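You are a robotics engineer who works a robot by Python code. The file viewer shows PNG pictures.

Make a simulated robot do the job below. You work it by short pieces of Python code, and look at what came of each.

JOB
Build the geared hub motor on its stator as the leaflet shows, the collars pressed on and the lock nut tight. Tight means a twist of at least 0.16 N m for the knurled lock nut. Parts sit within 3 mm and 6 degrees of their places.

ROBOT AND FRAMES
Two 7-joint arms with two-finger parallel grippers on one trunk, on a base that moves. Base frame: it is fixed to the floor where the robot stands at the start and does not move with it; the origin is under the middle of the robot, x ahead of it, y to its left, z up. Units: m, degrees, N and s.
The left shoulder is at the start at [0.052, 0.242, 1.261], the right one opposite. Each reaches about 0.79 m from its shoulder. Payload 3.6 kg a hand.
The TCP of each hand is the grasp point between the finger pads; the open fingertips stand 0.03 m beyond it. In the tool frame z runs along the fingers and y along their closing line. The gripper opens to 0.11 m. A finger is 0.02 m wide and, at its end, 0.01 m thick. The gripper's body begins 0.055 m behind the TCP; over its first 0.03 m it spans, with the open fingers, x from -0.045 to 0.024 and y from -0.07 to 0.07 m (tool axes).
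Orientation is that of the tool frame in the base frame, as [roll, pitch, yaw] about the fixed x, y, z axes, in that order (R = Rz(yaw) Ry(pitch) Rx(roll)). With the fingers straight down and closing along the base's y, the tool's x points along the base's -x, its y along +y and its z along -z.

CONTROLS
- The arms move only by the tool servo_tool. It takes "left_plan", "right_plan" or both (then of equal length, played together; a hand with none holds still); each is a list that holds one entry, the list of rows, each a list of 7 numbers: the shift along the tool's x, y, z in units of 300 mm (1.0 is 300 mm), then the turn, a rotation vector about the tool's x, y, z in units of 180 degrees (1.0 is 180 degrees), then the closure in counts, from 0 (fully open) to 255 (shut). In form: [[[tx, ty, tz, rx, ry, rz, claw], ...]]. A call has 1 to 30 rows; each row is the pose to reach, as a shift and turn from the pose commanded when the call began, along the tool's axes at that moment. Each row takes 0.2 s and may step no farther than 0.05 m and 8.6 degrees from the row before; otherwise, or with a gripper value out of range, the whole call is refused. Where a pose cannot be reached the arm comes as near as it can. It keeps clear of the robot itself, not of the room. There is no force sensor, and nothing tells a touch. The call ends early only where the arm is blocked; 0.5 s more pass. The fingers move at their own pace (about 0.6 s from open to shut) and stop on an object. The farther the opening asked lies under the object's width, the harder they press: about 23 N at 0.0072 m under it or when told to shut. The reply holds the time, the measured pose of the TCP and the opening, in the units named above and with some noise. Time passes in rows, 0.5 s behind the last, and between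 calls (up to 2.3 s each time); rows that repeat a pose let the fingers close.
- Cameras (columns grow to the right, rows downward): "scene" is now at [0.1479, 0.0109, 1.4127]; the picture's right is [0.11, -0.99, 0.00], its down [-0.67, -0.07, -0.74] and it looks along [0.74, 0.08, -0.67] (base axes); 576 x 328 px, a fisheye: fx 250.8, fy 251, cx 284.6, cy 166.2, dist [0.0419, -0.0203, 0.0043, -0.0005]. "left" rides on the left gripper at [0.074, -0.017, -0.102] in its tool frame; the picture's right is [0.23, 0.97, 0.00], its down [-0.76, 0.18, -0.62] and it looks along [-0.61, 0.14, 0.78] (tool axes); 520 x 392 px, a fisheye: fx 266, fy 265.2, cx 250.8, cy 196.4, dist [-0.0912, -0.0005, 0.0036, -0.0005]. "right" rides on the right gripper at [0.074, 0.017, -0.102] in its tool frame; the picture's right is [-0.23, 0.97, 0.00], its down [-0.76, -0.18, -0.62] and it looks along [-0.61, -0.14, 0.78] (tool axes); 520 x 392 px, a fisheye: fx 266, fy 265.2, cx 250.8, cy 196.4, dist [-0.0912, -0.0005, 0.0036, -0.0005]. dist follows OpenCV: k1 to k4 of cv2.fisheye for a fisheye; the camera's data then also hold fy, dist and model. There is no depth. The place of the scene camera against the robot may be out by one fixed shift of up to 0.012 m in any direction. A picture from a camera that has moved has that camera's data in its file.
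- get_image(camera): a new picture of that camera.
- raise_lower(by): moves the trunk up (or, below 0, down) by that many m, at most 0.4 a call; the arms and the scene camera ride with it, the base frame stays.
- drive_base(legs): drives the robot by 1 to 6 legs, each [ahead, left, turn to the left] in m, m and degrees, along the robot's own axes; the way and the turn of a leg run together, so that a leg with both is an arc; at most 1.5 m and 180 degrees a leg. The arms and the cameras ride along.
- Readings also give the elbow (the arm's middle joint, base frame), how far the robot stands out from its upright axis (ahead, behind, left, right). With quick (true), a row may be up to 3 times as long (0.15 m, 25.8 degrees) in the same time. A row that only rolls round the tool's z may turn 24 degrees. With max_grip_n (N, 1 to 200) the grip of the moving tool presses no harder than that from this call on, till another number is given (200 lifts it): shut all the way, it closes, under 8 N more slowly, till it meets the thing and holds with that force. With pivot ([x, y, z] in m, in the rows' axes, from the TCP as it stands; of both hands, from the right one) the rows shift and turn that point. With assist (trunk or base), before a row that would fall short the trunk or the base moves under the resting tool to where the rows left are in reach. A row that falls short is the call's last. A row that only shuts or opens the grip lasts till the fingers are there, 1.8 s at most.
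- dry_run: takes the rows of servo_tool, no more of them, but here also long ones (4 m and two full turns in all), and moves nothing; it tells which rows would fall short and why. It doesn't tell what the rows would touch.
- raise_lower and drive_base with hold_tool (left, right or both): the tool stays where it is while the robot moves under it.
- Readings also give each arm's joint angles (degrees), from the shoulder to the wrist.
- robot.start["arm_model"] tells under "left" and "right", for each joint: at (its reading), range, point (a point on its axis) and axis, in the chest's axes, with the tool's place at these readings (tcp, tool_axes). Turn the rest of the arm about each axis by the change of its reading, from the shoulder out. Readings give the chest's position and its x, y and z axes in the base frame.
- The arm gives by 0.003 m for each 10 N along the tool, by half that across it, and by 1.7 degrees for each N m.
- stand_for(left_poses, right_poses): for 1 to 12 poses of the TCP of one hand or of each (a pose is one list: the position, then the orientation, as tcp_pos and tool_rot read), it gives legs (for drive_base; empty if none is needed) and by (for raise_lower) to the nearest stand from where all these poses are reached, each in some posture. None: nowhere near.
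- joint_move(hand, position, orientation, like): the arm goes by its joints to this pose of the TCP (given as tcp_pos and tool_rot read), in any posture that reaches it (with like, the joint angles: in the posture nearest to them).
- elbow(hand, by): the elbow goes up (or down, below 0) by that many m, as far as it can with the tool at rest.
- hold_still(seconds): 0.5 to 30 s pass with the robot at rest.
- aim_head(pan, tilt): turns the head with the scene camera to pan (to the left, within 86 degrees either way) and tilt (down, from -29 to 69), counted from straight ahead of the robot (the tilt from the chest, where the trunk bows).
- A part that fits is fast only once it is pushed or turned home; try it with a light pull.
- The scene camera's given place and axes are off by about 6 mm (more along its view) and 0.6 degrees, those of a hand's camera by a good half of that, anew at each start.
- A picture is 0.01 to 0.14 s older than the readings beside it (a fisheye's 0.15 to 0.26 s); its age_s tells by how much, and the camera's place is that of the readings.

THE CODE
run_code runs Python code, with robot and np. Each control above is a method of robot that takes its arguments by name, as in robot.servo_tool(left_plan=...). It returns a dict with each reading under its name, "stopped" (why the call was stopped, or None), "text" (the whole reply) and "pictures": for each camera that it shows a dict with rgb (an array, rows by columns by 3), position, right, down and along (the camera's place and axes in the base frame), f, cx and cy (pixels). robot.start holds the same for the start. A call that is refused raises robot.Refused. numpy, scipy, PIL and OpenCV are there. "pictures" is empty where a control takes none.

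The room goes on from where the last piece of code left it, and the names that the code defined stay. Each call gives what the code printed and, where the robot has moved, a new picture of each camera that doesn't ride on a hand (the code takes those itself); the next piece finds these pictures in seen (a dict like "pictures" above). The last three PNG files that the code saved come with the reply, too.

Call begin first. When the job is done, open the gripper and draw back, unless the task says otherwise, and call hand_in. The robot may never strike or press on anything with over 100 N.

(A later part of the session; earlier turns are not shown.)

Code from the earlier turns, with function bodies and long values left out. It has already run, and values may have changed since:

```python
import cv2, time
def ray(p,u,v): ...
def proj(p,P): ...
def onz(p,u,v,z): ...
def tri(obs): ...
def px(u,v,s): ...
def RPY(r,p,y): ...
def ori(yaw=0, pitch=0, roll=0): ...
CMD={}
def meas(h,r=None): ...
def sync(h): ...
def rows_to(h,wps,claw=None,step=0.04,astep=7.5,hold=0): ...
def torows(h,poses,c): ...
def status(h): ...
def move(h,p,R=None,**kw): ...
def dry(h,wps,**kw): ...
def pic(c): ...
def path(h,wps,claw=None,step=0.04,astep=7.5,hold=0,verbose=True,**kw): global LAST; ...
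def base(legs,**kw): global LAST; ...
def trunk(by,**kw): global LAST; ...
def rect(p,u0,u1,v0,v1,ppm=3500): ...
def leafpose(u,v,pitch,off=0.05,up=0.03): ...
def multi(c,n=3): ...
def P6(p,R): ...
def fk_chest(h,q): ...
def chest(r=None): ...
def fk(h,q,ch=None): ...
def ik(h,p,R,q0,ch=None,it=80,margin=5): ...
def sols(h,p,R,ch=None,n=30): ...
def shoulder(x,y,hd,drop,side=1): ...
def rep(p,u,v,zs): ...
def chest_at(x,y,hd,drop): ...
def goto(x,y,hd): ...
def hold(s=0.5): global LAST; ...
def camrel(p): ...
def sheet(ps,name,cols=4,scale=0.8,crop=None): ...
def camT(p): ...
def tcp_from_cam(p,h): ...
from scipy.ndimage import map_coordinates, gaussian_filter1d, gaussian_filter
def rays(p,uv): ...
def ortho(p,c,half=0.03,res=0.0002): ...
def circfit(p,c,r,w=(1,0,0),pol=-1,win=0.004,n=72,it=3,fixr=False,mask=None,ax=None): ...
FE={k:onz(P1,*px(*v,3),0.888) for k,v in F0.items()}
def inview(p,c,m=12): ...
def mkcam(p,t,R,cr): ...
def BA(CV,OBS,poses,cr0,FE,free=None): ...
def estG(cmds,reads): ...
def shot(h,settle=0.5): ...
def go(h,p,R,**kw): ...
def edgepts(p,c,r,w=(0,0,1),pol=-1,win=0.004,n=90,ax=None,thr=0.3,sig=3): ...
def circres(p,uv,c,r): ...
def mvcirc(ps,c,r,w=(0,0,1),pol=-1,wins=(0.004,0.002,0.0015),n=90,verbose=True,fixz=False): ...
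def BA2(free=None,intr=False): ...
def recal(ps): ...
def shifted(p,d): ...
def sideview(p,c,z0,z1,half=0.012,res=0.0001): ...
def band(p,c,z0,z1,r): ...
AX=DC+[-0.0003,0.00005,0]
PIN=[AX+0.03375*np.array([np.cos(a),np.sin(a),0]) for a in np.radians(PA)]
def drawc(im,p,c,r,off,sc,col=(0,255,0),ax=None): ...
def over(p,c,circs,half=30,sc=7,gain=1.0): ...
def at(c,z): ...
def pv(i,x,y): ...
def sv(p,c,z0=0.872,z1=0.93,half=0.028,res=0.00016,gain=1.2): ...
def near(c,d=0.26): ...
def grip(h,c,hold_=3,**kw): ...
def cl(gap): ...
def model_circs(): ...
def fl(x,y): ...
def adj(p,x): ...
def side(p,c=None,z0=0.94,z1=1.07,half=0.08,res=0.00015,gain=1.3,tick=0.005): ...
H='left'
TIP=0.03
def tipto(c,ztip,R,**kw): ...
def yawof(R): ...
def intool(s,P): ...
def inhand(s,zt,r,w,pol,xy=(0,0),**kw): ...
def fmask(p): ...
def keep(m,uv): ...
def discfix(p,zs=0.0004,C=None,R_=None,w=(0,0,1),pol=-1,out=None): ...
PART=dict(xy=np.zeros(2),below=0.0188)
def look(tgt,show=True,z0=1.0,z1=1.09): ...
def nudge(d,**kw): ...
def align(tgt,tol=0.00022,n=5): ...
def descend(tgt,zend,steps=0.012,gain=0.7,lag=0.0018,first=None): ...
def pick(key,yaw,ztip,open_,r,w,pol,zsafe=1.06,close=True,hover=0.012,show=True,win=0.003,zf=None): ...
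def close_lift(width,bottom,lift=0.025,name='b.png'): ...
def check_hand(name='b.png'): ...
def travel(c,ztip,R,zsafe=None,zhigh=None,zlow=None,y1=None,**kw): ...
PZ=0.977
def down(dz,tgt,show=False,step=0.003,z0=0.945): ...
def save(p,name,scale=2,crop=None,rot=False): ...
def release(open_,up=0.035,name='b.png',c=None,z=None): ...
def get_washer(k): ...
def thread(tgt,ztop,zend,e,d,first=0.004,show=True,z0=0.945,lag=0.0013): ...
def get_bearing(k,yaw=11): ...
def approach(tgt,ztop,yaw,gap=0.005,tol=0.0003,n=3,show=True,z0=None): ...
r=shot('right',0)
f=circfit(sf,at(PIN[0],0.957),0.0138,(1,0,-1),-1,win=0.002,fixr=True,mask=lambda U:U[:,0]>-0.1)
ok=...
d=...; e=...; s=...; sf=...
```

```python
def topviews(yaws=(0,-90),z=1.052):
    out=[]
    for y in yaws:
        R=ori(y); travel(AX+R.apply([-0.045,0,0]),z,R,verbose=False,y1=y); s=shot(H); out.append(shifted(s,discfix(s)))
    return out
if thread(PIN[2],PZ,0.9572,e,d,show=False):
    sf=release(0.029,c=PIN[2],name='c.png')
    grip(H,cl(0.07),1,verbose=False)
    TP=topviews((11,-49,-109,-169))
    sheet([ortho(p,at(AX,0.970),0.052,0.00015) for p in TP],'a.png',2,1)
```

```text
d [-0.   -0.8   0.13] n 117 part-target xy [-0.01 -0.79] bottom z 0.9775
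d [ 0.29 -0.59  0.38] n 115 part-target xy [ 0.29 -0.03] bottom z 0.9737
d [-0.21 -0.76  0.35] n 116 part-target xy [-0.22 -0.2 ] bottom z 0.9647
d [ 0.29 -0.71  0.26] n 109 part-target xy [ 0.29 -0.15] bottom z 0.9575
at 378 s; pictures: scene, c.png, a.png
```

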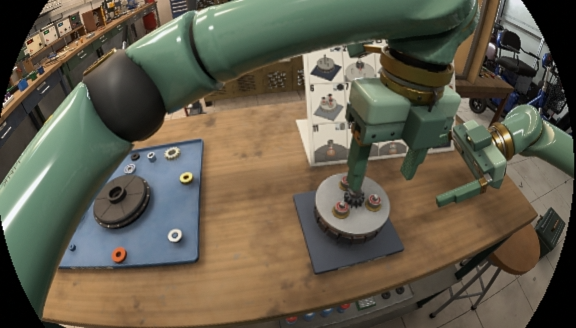

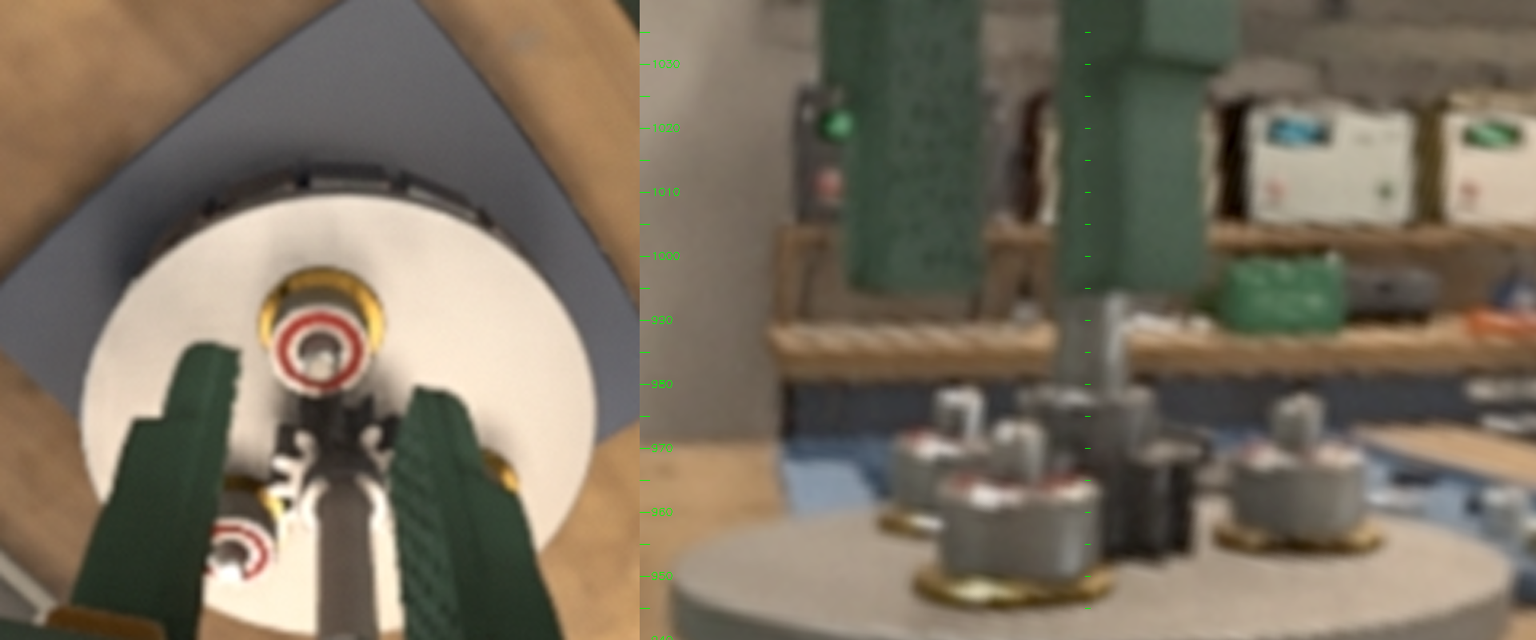

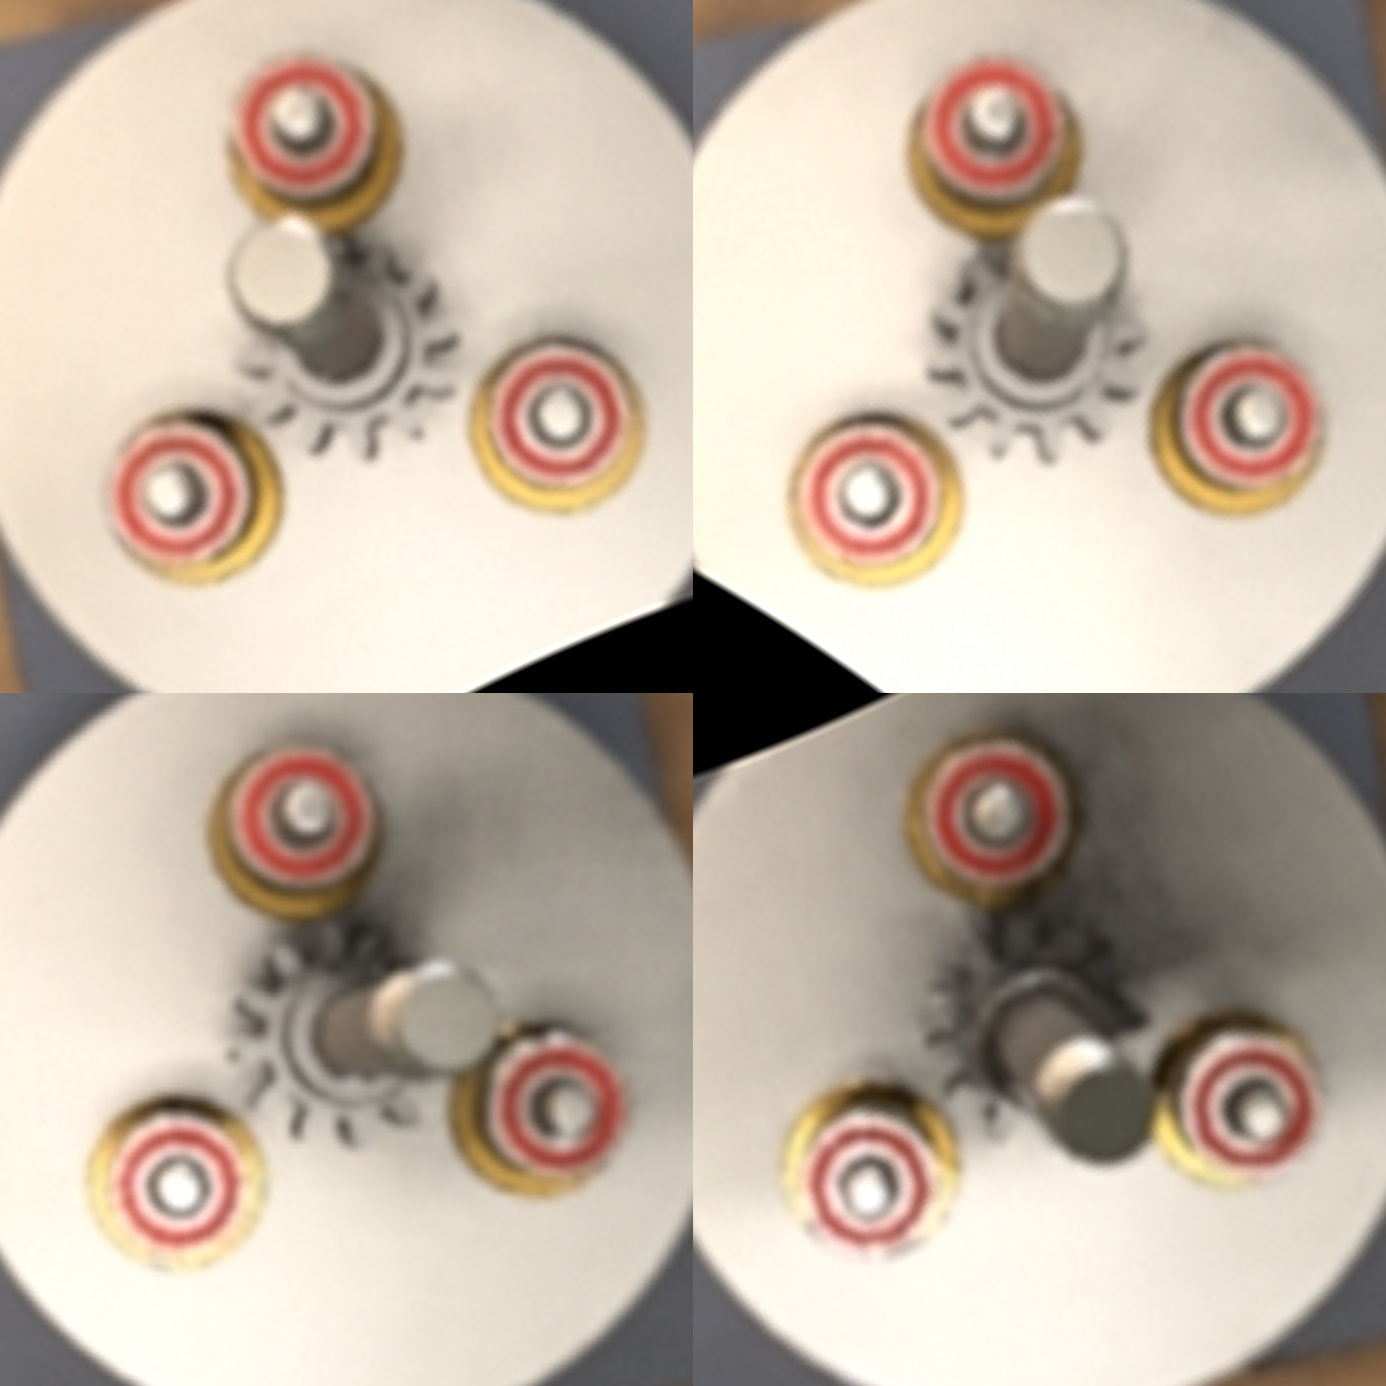

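```python
def polar(p,c,rs,n=720,w=(1,1,1),E=None):
    E=np.eye(3) if E is None else E; a=np.arange(n)*2*np.pi/n; U=np.outer(np.cos(a),E[:,0])+np.outer(np.sin(a),E[:,1])
    m=proj(p,np.array(c)+U[None]*np.array(rs)[:,None,None]); im=p['rgb'].astype(float)@np.array(w,float)
    return a,map_coordinates(im,[m[...,1],m[...,0]],order=1,cval=np.nan),m
def phase(p,c,rs,N,w=(1,1,1),sector=None,E=None,usemask=True):
    a,v,m=polar(p,c,rs,w=w,E=E); ok=np.isfinite(v).all(0)
    if usemask:
        fm=fmask(p); ij=np.clip(np.round(m).astype(int),0,[519,391]); ok&=~fm[ij[...,1],ij[...,0]].any(0)
    v=np.nan_to_num(v).mean(0); k=int(round(720/N)); v=v-np.convolve(np.r_[v[-k:],v,v[:k]],np.ones(k)/k,'same')[k:-k]
    if sector is not None: ok&=np.abs((np.degrees(a)-sector[0]+180)%360-180)<sector[1]
    z=np.sum(v[ok]*np.exp(1j*N*a[ok]))/max(ok.sum(),1)
    return np.degrees(np.angle(z))/N,abs(z)
def gearover(p,c,N,ph,r0,r1,half=0.03,res=0.00012):
    im=ortho(p,c,half,res); n=im.shape[0]
    for k in range(N):
        a=np.radians(ph+360*k/N); pts=[(int(round(((n-1)/2-r*np.sin(a)/res)*16)),int(round(((n-1)/2-r*np.cos(a)/res)*16))) for r in(r0,r1)]
        cv2.line(im,*pts,(0,255,0),1,cv2.LINE_AA,4)
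    return im
BC=[]
for k in range(3):
    c,r,_=mvcirc(TP,at(PIN[k],0.969),0.0092,(1,-1,0),-1,wins=(0.002,0.0015),n=36); BC.append(c); print(((c-PIN[k])*1000).round(2))
for p in near(FE['sun']):
    f=circfit(p,FE['sun'],0.0064,(1,0,0),1,win=0.002); print('sun tray',np.round(phase(p,at(f['c'],0.900),[0.014,0.015,0.016],12,(1,0,-0.7)),2))
for k in('p1','p2','p3'):
    for p in near(FE[k])[:3]:
        f=circfit(p,FE[k],0.011,(1,0,0),1,win=0.002); print(k,[(N,np.round(phase(p,f['c'],[0.018,0.019,0.02],N,(1,0,0)),1).tolist()) for N in(14,15,16)])
s=shot(H)
sheet([gearover(p,at(AX,0.970),12,0,0.012,0.017) for p in TP]+[gearover(sf,at(AX,0.970),12,0,0.012,0.017),gearover(sf,at(AX,0.954),12,0,0.012,0.017)],'a.png',3,1)
```

```text
c [ 0.7159 -0.1476  0.9689] r 0.00925 med px 0.12 views 4
[ 0.49  0.15 15.09]
c [ 0.66   -0.1287  0.9697] r 0.00917 med px 0.13 views 4
[-0.13 -0.01 15.79]
c [ 0.6718 -0.1862  0.9697] r 0.00915 med px 0.11 views 4
[ 0.55 -0.14 15.79]
sun tray [8.03 5.73]
sun tray [9.56 6.42]
sun tray [8.82 4.75]
sun tray [ 8.33 13.37]
sun tray [9.11 9.6 ]
sun tray [8.55 4.94]
p1 [(14, [4.3, 8.5]), (15, [-6.3, 33.9]), (16, [6.8, 5.5])]
p1 [(14, [7.4, 4.7]), (15, [-6.6, 35.9]), (16, [4.8, 4.4])]
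p1 [(14, [1.8, 6.3]), (15, [-6.6, 31.0]), (16, [8.7, 4.2])]
p2 [(14, [-9.8, 14.0]), (15, [0.4, 32.2]), (16, [8.9, 23.6])]
p2 [(14, [-9.8, 3.8]), (15, [0.8, 26.9]), (16, [9.8, 4.6])]
p2 [(14, [12.3, 4.3]), (15, [0.9, 33.8]), (16, [-10.7, 1.7])]
p3 [(14, [-6.3, 12.4]), (15, [6.6, 32.6]), (16, [-4.6, 10.4])]
p3 [(14, [-4.8, 4.1]), (15, [6.1, 33.9]), (16, [-5.9, 4.1])]
p3 [(14, [-3.8, 3.2]), (15, [6.3, 33.8]), (16, [-8.8, 3.0])]
at 378 s; pictures: scene, a.png
```

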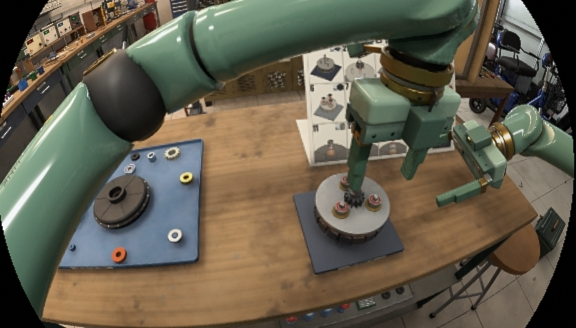

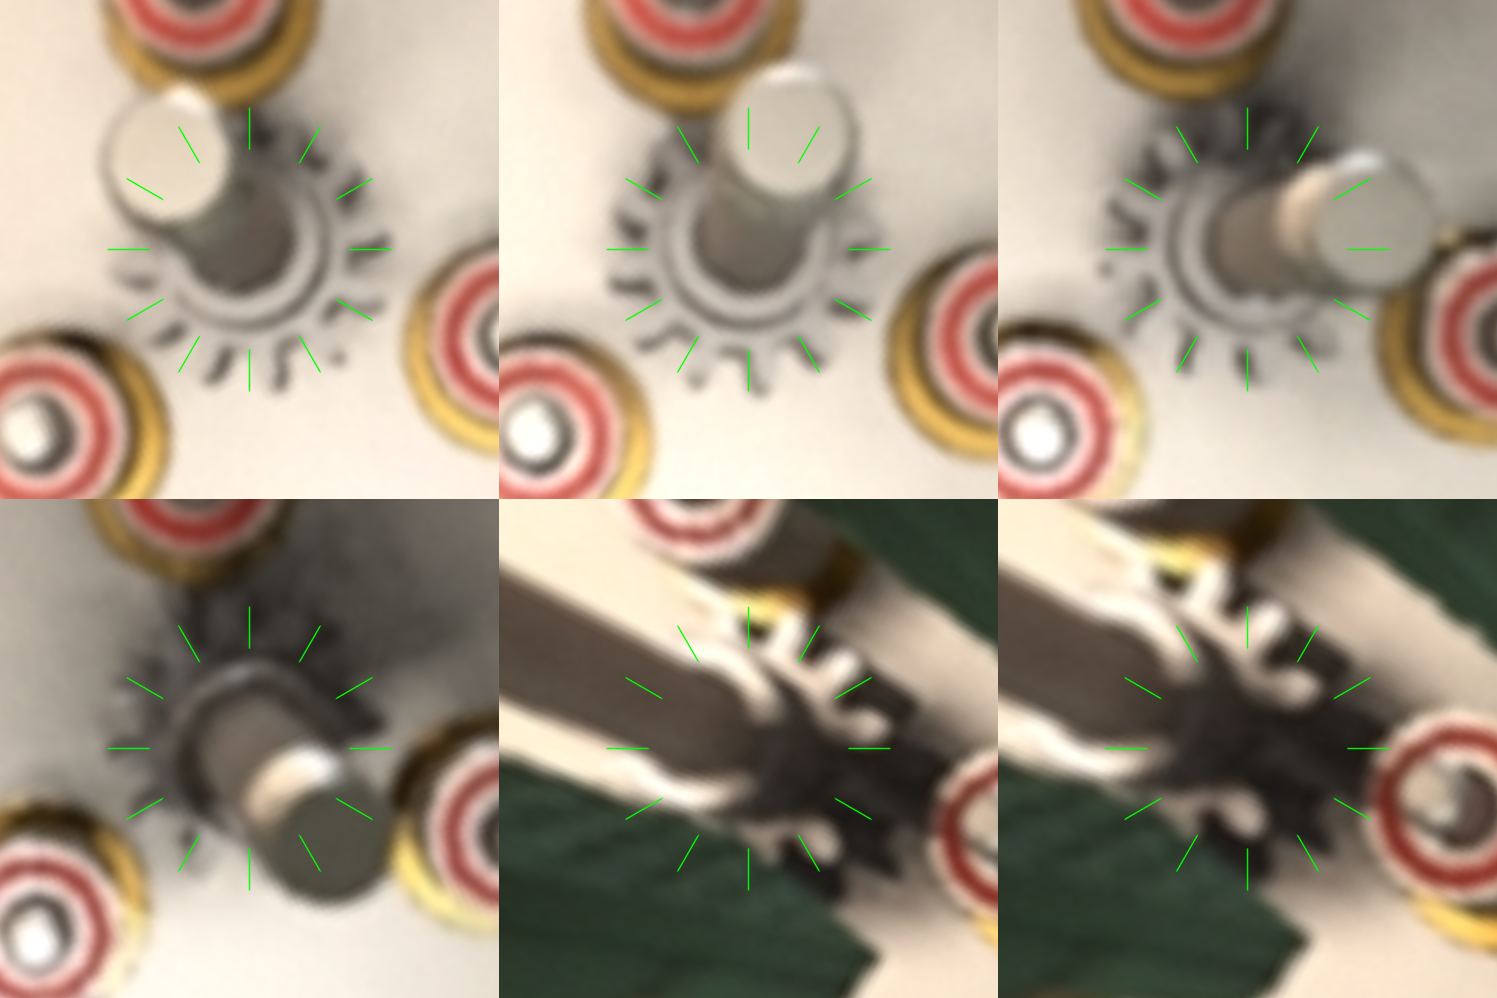

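```python
def hand_phase(s,N=15,rs=(0.018,0.019,0.02),w=(1,0,0)):
    t,R=s['cmd']; c=t+R.apply([*PART['xy'],PART['zt']]); ph,a=phase(s,c,list(rs),N,w); return (ph-yawof(R))%(360/N),a
def get_planet(k,yaw):
    s=pick(k,yaw,0.888,0.053,0.0109,(1,0,0),1,show=False)
    if s is None: return None
    print('phase before',np.round(hand_phase(s),2))
    s,f=close_lift(0.042,0.884,name='b.png'); ph=hand_phase(s); print('phase in hand',np.round(ph,2)); PART['ph']=ph[0]
    return f['inl']>0.7 and 0.038<s['gap']<0.043
ok=get_planet('p1',-0.5)
```

```text
see [ 1.47 -0.45 42.  ] 10.87 1.0
see [-0.73 -0.36 33.  ] 11.02 1.0
see [-0.23  0.6  22.07] 10.96 1.0 gap 0.0536
phase before [18.37 28.23]
gap 0.0403
in hand [ 0.46  0.14 22.07] 11.01 1.0 gap 0.0403 below 0.004
phase in hand [18.41 27.53]
at 392 s; pictures: scene, b.png
```

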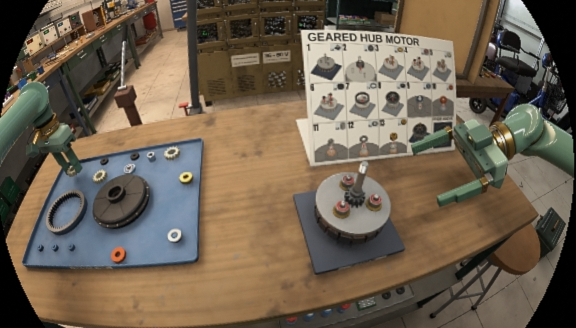

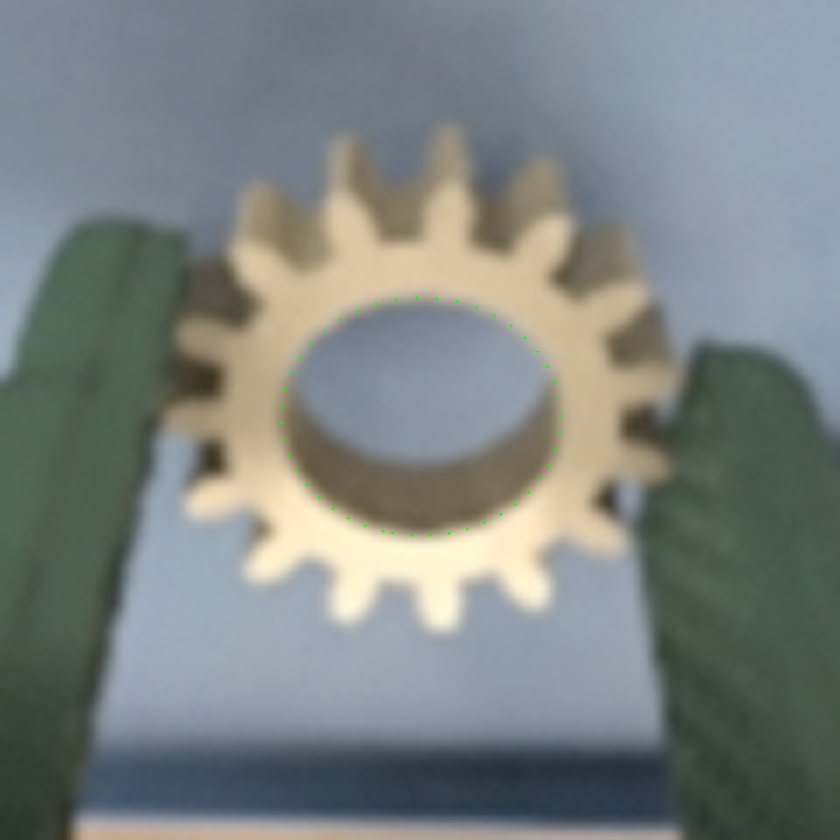

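```python
BZ=0.9700
e,s,d=approach(BC[2],BZ,12.2-PART['ph']+48,z0=0.945)
sf=shifted(s,d); t,R=s['cmd']; pc=t+d+R.apply([*PART['xy'],PART['zt']])
save(np.hstack([gearover(sf,at(AX,0.970),12,9.5,0.012,0.017,0.045),gearover(sf,pc,15,12.2,0.016,0.021,0.045)]),'b.png',1)
```

```text
d [ 0.43 -0.18  0.11] n 103 part-target xy [ 0.43 -0.18] bottom z 0.9751
d [ 0.38 -0.71  0.39] n 101 part-target xy [-0.04 -0.53] bottom z 0.9746
d [ 0.9  -1.26  0.58] n 101 part-target xy [ 0.5  -0.82] bottom z 0.974
d [ 0.63 -0.74  0.82] n 101 part-target xy [ 0.06 -0.02] bottom z 0.9734
at 401 s; pictures: scene, a.png, b.png
```

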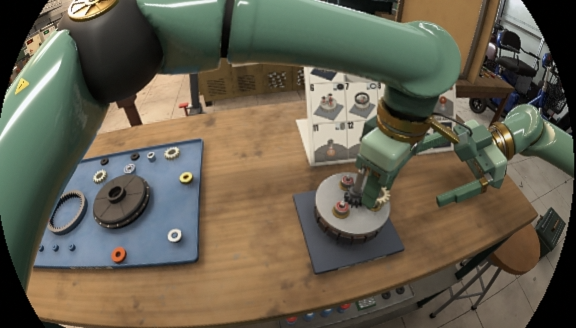

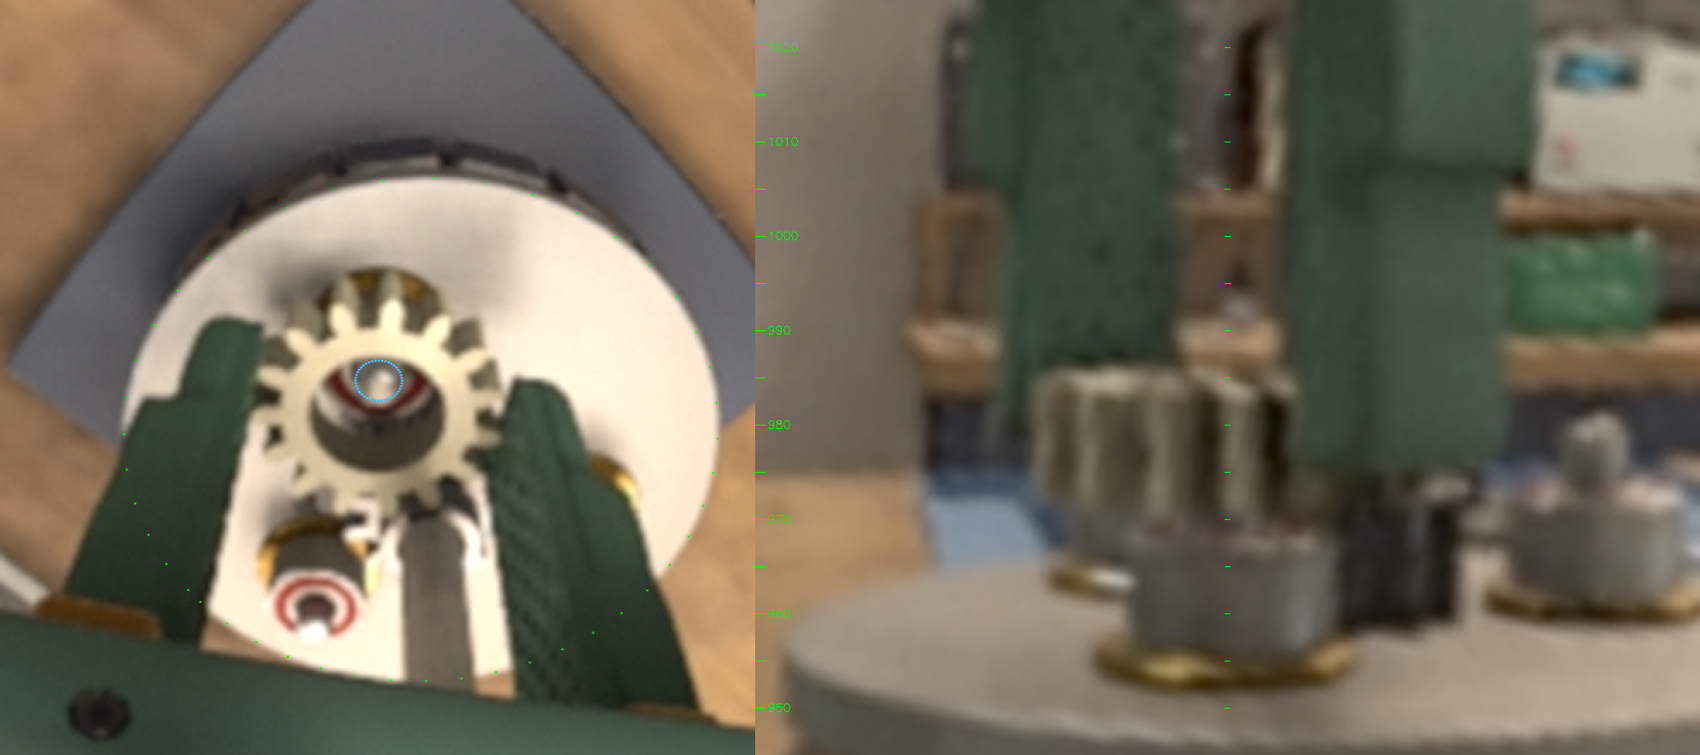

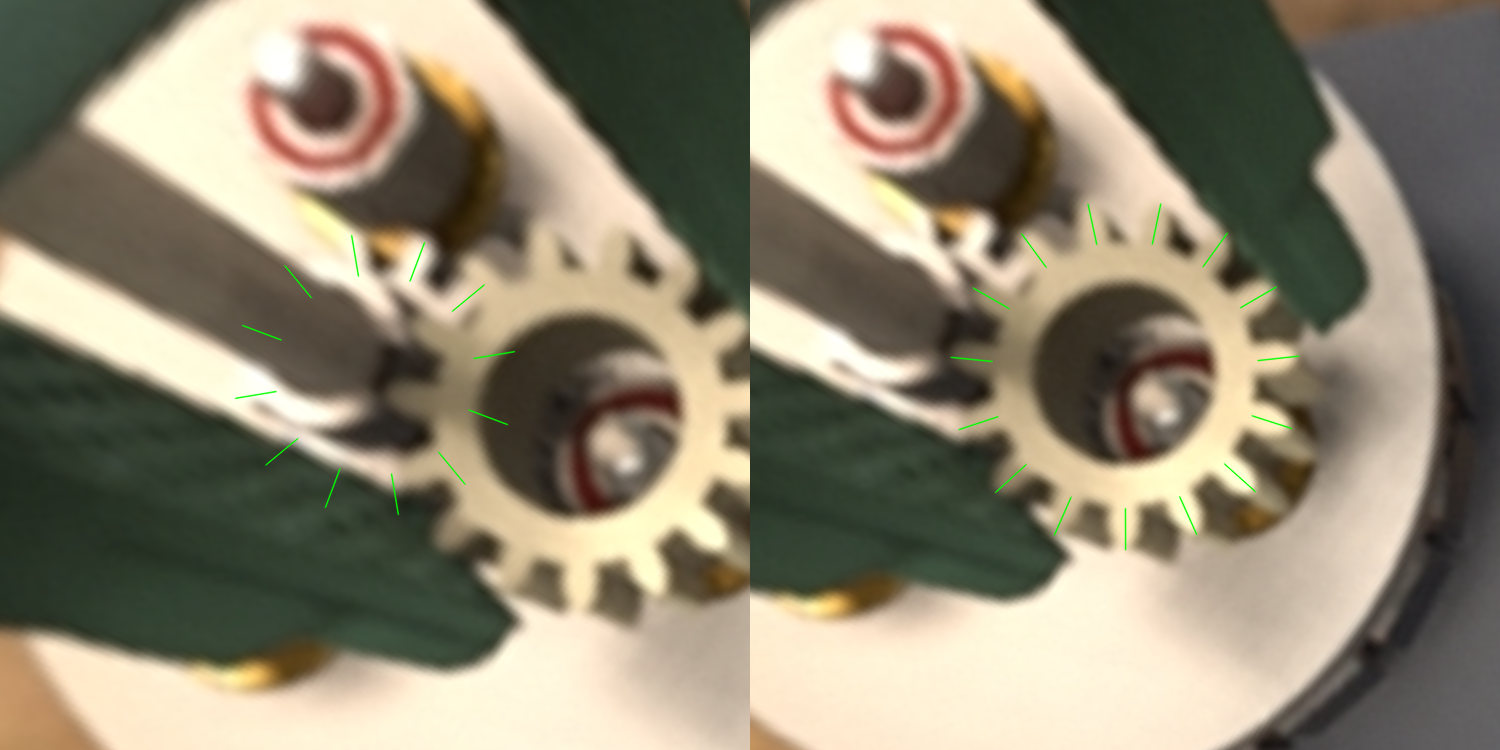

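```python
def enter(tgt,ztop,e,d,first=0.004,z0=0.945,bias=(0,0),show=True):
    zb=lambda: CMD[H][0][2]-TIP-PART['below']; b=np.r_[bias,0]; e=e-b
    dz=zb()+d[2]-ztop-0.0008
    if dz>0.001:
        nudge([-e[0]*0.5,-e[1]*0.5,-dz],step=0.002); e,s,d=look(tgt,False); e=e-b
    d0=d[2]; xy=PART['xy'].copy()
    nudge([-e[0]*0.6,-e[1]*0.6,-first],step=0.0015); e,s,d=look(tgt,show,z0,z0+0.08)
    f=inhand(s,PART['zt'],PART['r'],PART['w'],PART['pol'],xy=xy,win=0.002); print('lag',round((d[2]-d0)*1000,2),'in-hand shift',((f['t'][:2]-xy)*1000).round(2),round(f['inl'],2))
    return e,s,d,d[2]-d0,np.linalg.norm(f['t'][:2]-xy)
e,s,d,lag,sh=enter(BC[2],BZ,e,d,0.0045)
```

```text
d [ 0.01 -0.42  0.31] n 101 part-target xy [-0.57  0.31] bottom z 0.9703
d [ 0.42 -0.98  0.41] n 96 part-target xy [ 0.17 -0.44] bottom z 0.9659
lag 0.1 in-hand shift [-0.16 -0.03] 0.96
at 404 s; pictures: scene, a.png
```

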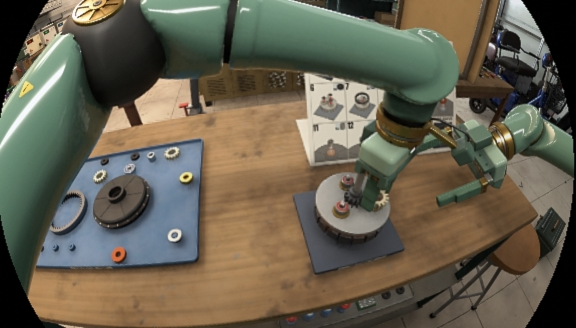

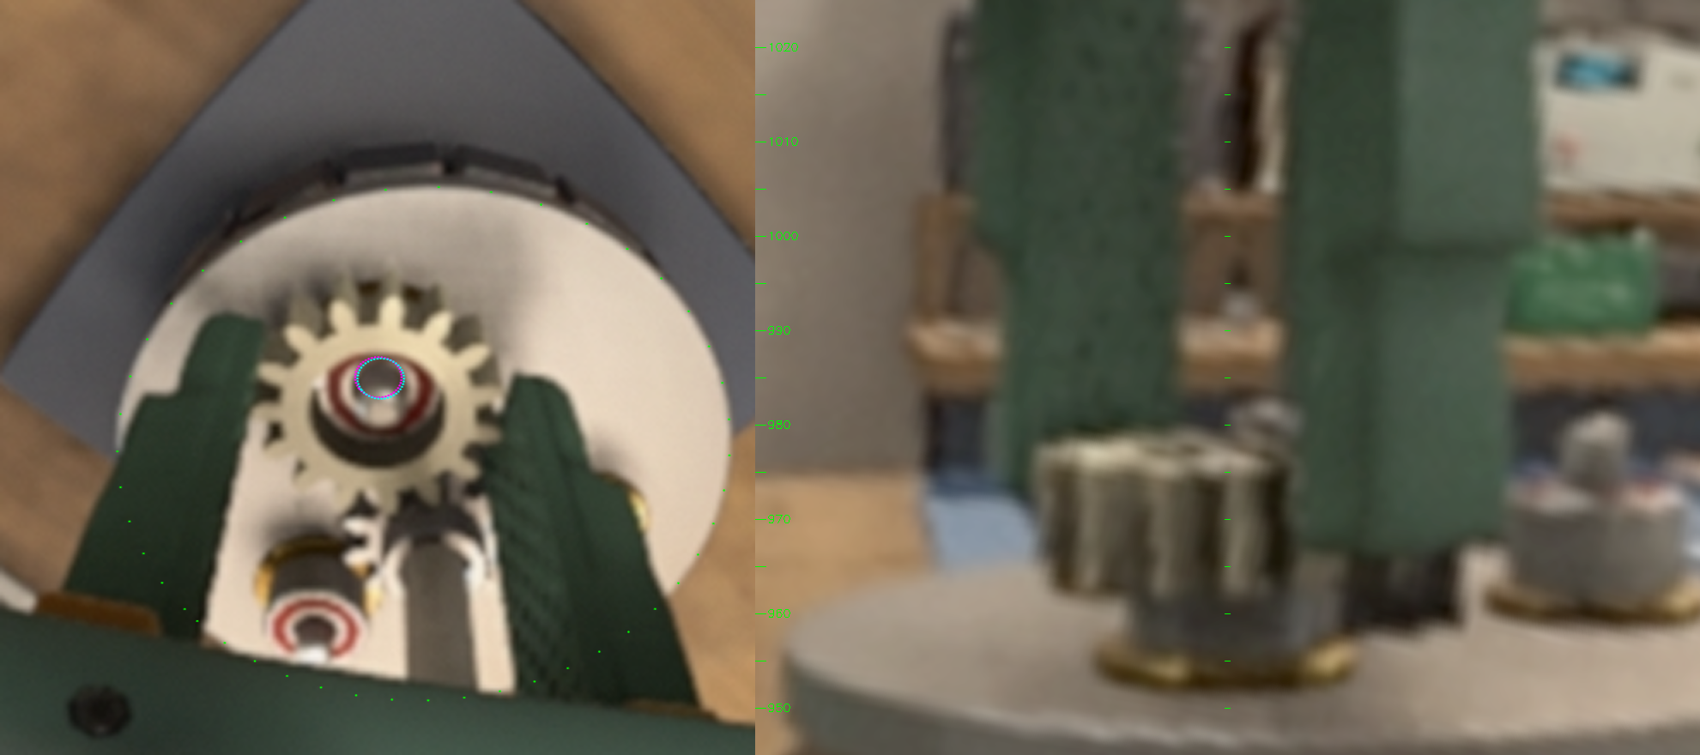

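```python
def zbot(): return CMD[H][0][2]-TIP-PART['below']
e,s,d=down(zbot()-0.9572,BC[2])
if d[2]<0.0018:
    sf=release(0.046,c=PIN[2],name='c.png')
    def planet_state(sf,k):
        f=circfit(sf,at(BC[k],0.9693),0.0092,(1,-1,0),-1,win=0.002); ph=phase(sf,at(f['c'],0.9693),[0.018,0.019,0.02],15,(1,0,-1)); ph2=phase(sf,at(f['c'],0.9693),[0.018,0.019,0.02],15,(1,1,1))
        print('planet',k,((f['c']-PIN[k])[:2]*1000).round(2),np.round(ph,2),np.round(ph2,2)); return f['c'],ph[0]
    c,ph=planet_state(sf,2)
    save(np.hstack([gearover(sf,at(AX,0.970),12,9.5,0.012,0.017,0.045),gearover(sf,c,15,12.2,0.016,0.021,0.045)]),'a.png',1)
    ok=get_planet('p2',6.8)
```

```text
d [-0.15 -0.21  0.45] n 96 part-target xy [-0.4   0.32] bottom z 0.9576
planet 2 [0.21 0.23] [11.6   6.18] [11.51 84.26]
see [-0.08 -0.48 42.  ] 10.93 1.0
see [ 0.26  0.58 33.  ] 10.91 1.0
see [ 0.38 -0.31 21.48] 10.94 1.0 gap 0.053
phase before [18.33 32.49]
gap 0.04
in hand [ 0.3   0.1  21.48] 11.04 1.0 gap 0.04 below 0.004
phase in hand [18.26 28.01]
at 421 s; pictures: scene, c.png, a.png, b.png
```

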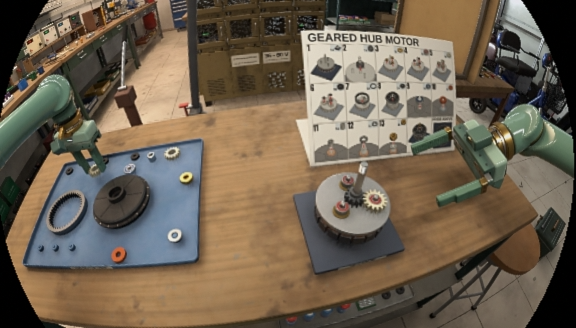

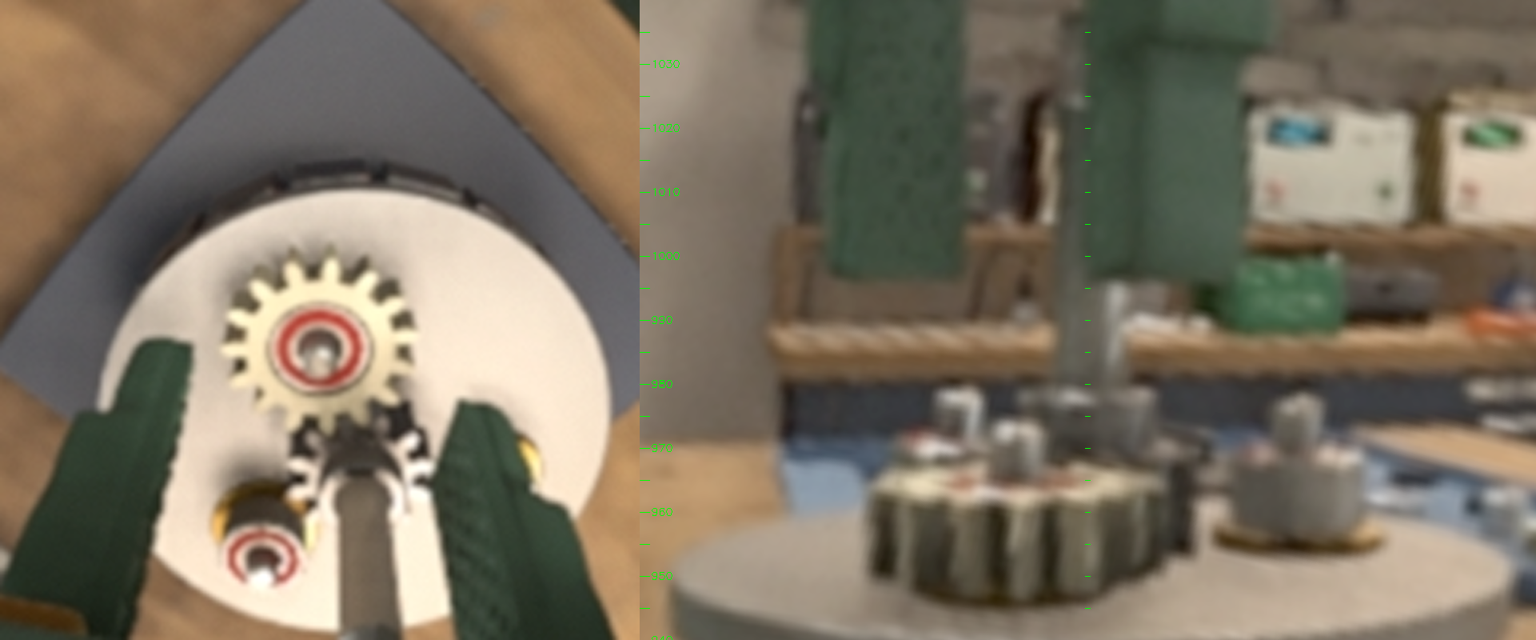

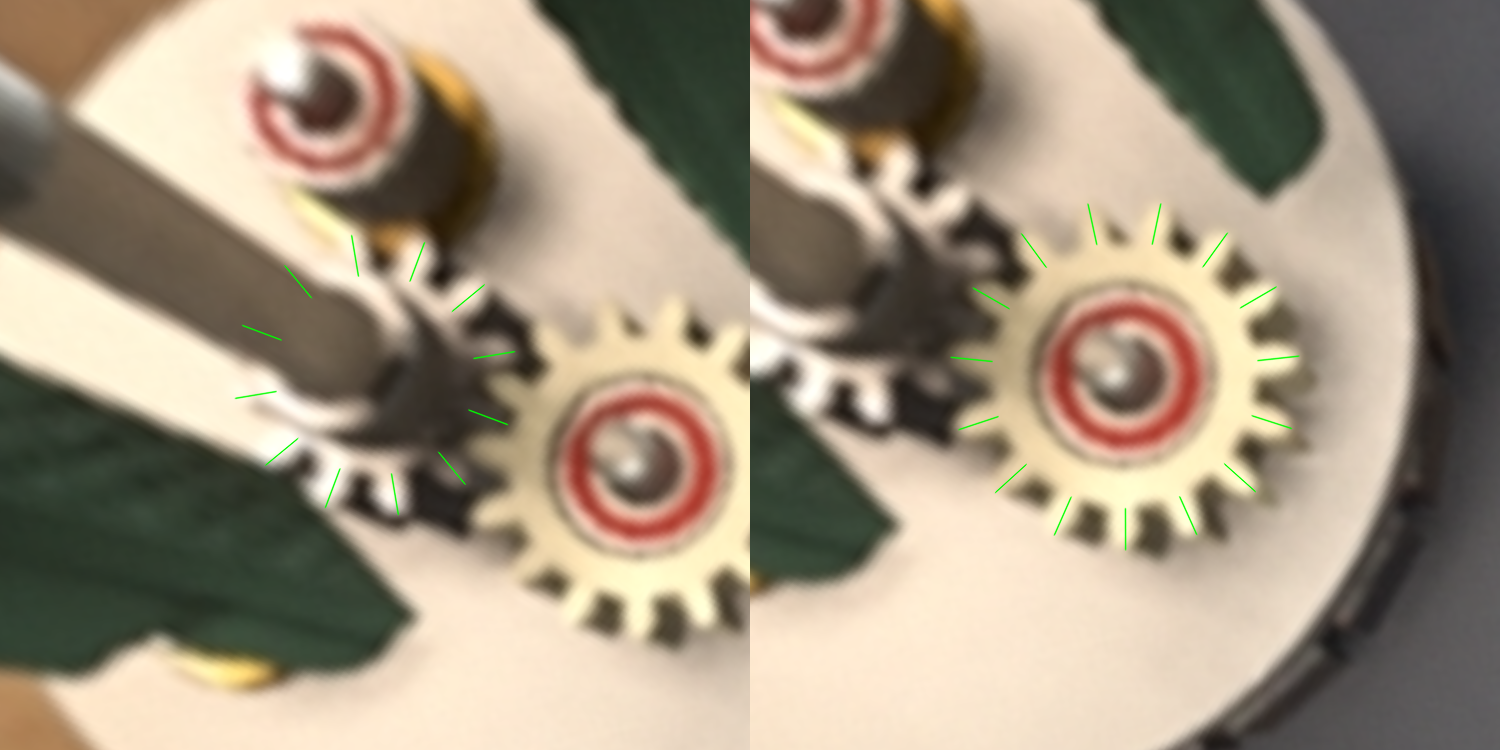

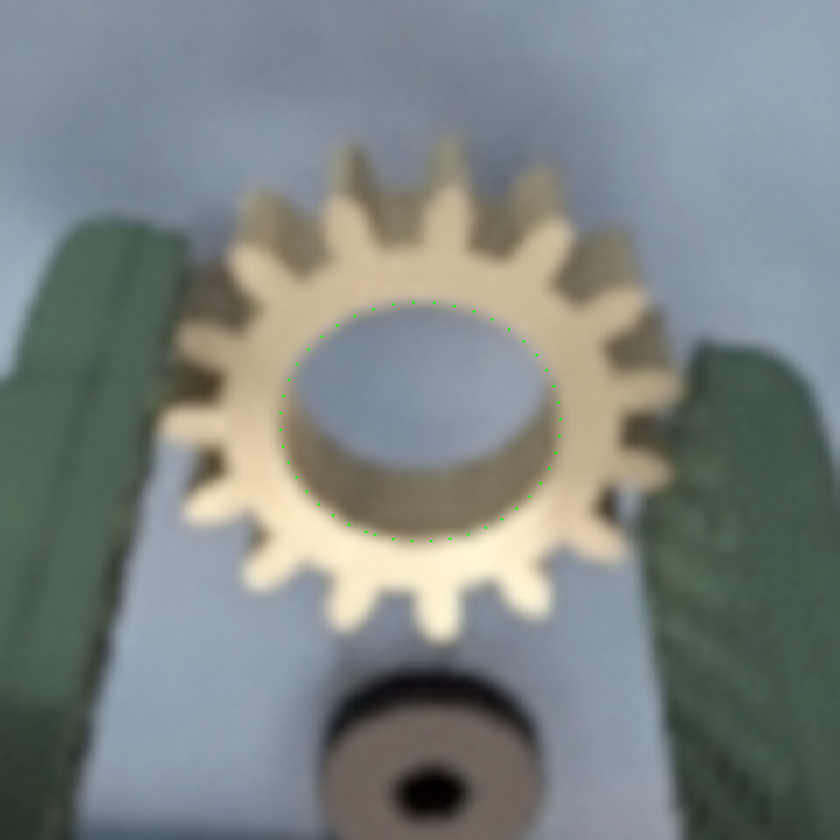

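```python
e,s,d=approach(BC[1],BZ,12.2-PART['ph']-48,show=False)
e,s,d,lag,sh=enter(BC[1],BZ,e,d,0.0045)
```

```text
d [ 0.07 -0.11  0.24] n 97 part-target xy [ 0.07 -0.11] bottom z 0.9752
d [-0.35 -0.65  0.51] n 97 part-target xy [-0.42 -0.54] bottom z 0.9747
d [ 0.03 -0.06 -0.15] n 96 part-target xy [0.17 0.32] bottom z 0.9733
d [ 0.05 -0.01  0.66] n 96 part-target xy [0.14 0.26] bottom z 0.9733
d [-0.07 -0.3   0.29] n 95 part-target xy [-0.03 -0.1 ] bottom z 0.9704
d [-0.31  0.11  0.12] n 95 part-target xy [-0.25  0.37] bottom z 0.9658
lag -0.17 in-hand shift [-0.13  0.  ] 1.0
at 432 s; pictures: scene, a.png
```

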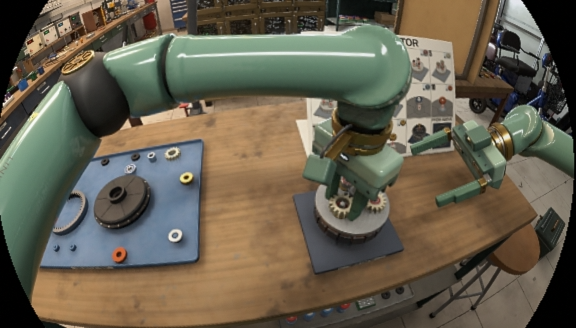

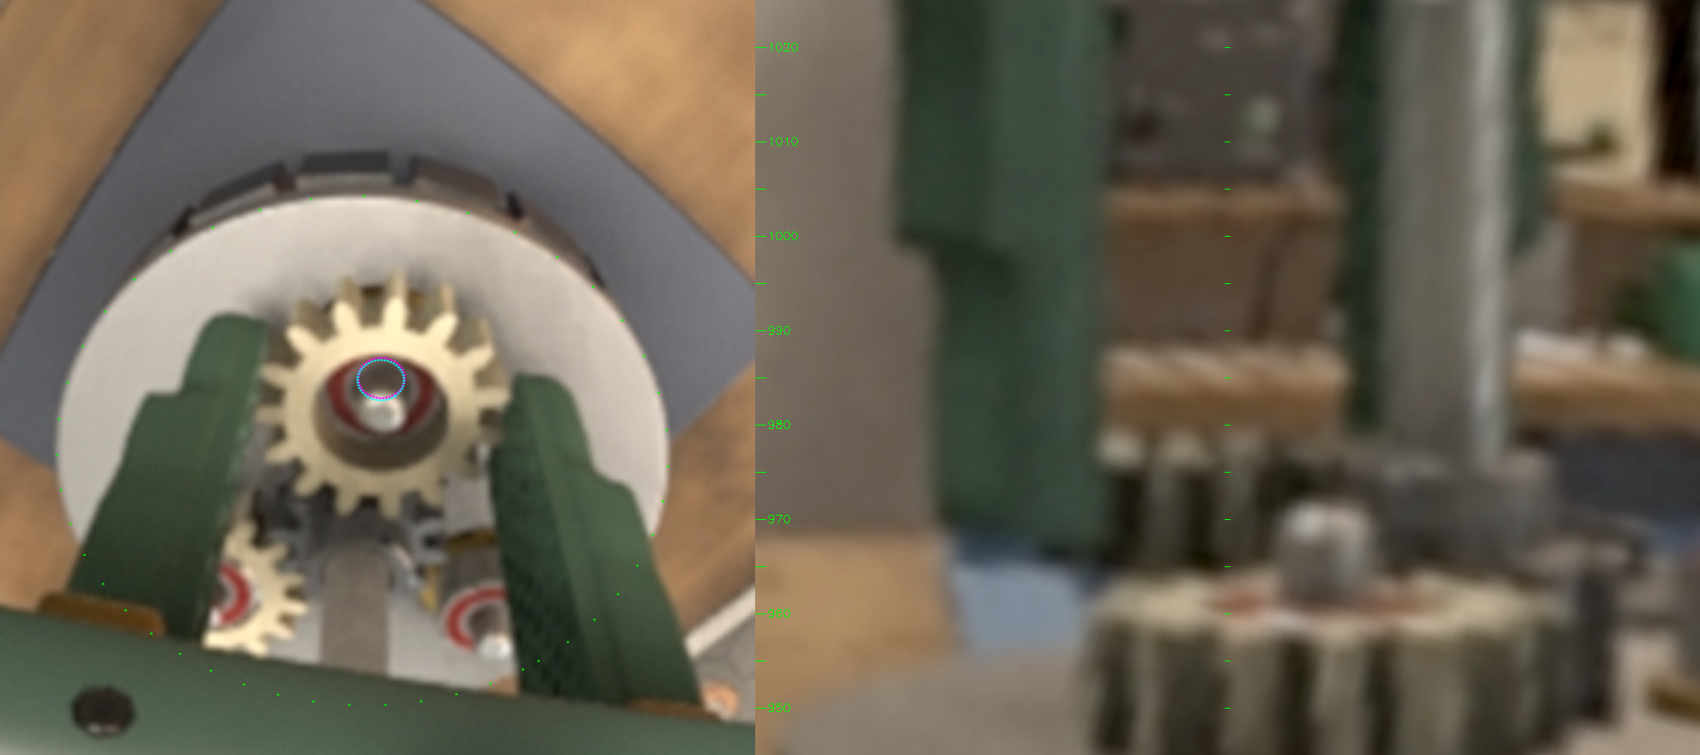

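```python
e,s,d=down(zbot()-0.9572,BC[1])
if d[2]<0.0018:
    sf=release(0.046,c=PIN[1],name='c.png'); c,ph=planet_state(sf,1)
    ok=get_planet('p3',0.3)
    if ok: y=12.2-PART['ph']+24; print(y); e,s,d=approach(BC[0],BZ,y,z0=0.945)
```

```text
d [0.12 0.3  0.49] n 95 part-target xy [0.17 0.56] bottom z 0.9577
planet 1 [0.23 0.16] [-11.94   6.56] [-11.81  75.71]
see [-0.1   1.93 42.  ] 10.93 1.0
see [ 0.27 -0.32 33.  ] 10.98 1.0
see [-0.28 -0.06 22.06] 11.05 1.0 gap 0.0535
phase before [ 6.22 34.44]
gap 0.0401
in hand [-0.29  0.47 22.06] 11.1 1.0 gap 0.0401 below 0.004
phase in hand [ 6.08 38.39]
30.11692011874042
d [ 0.45 -0.11  0.81] n 115 part-target xy [ 0.45 -0.11] bottom z 0.9758
d [ 0.49 -0.45  0.93] n 115 part-target xy [ 0.05 -0.34] bottom z 0.9751
d [ 0.04 -0.89  1.12] n 119 part-target xy [-0.43 -0.61] bottom z 0.9745
d [-0.02 -0.58  0.64] n 116 part-target xy [-0.35 -0.09] bottom z 0.9732
at 457 s; pictures: scene, c.png, b.png, a.png
```

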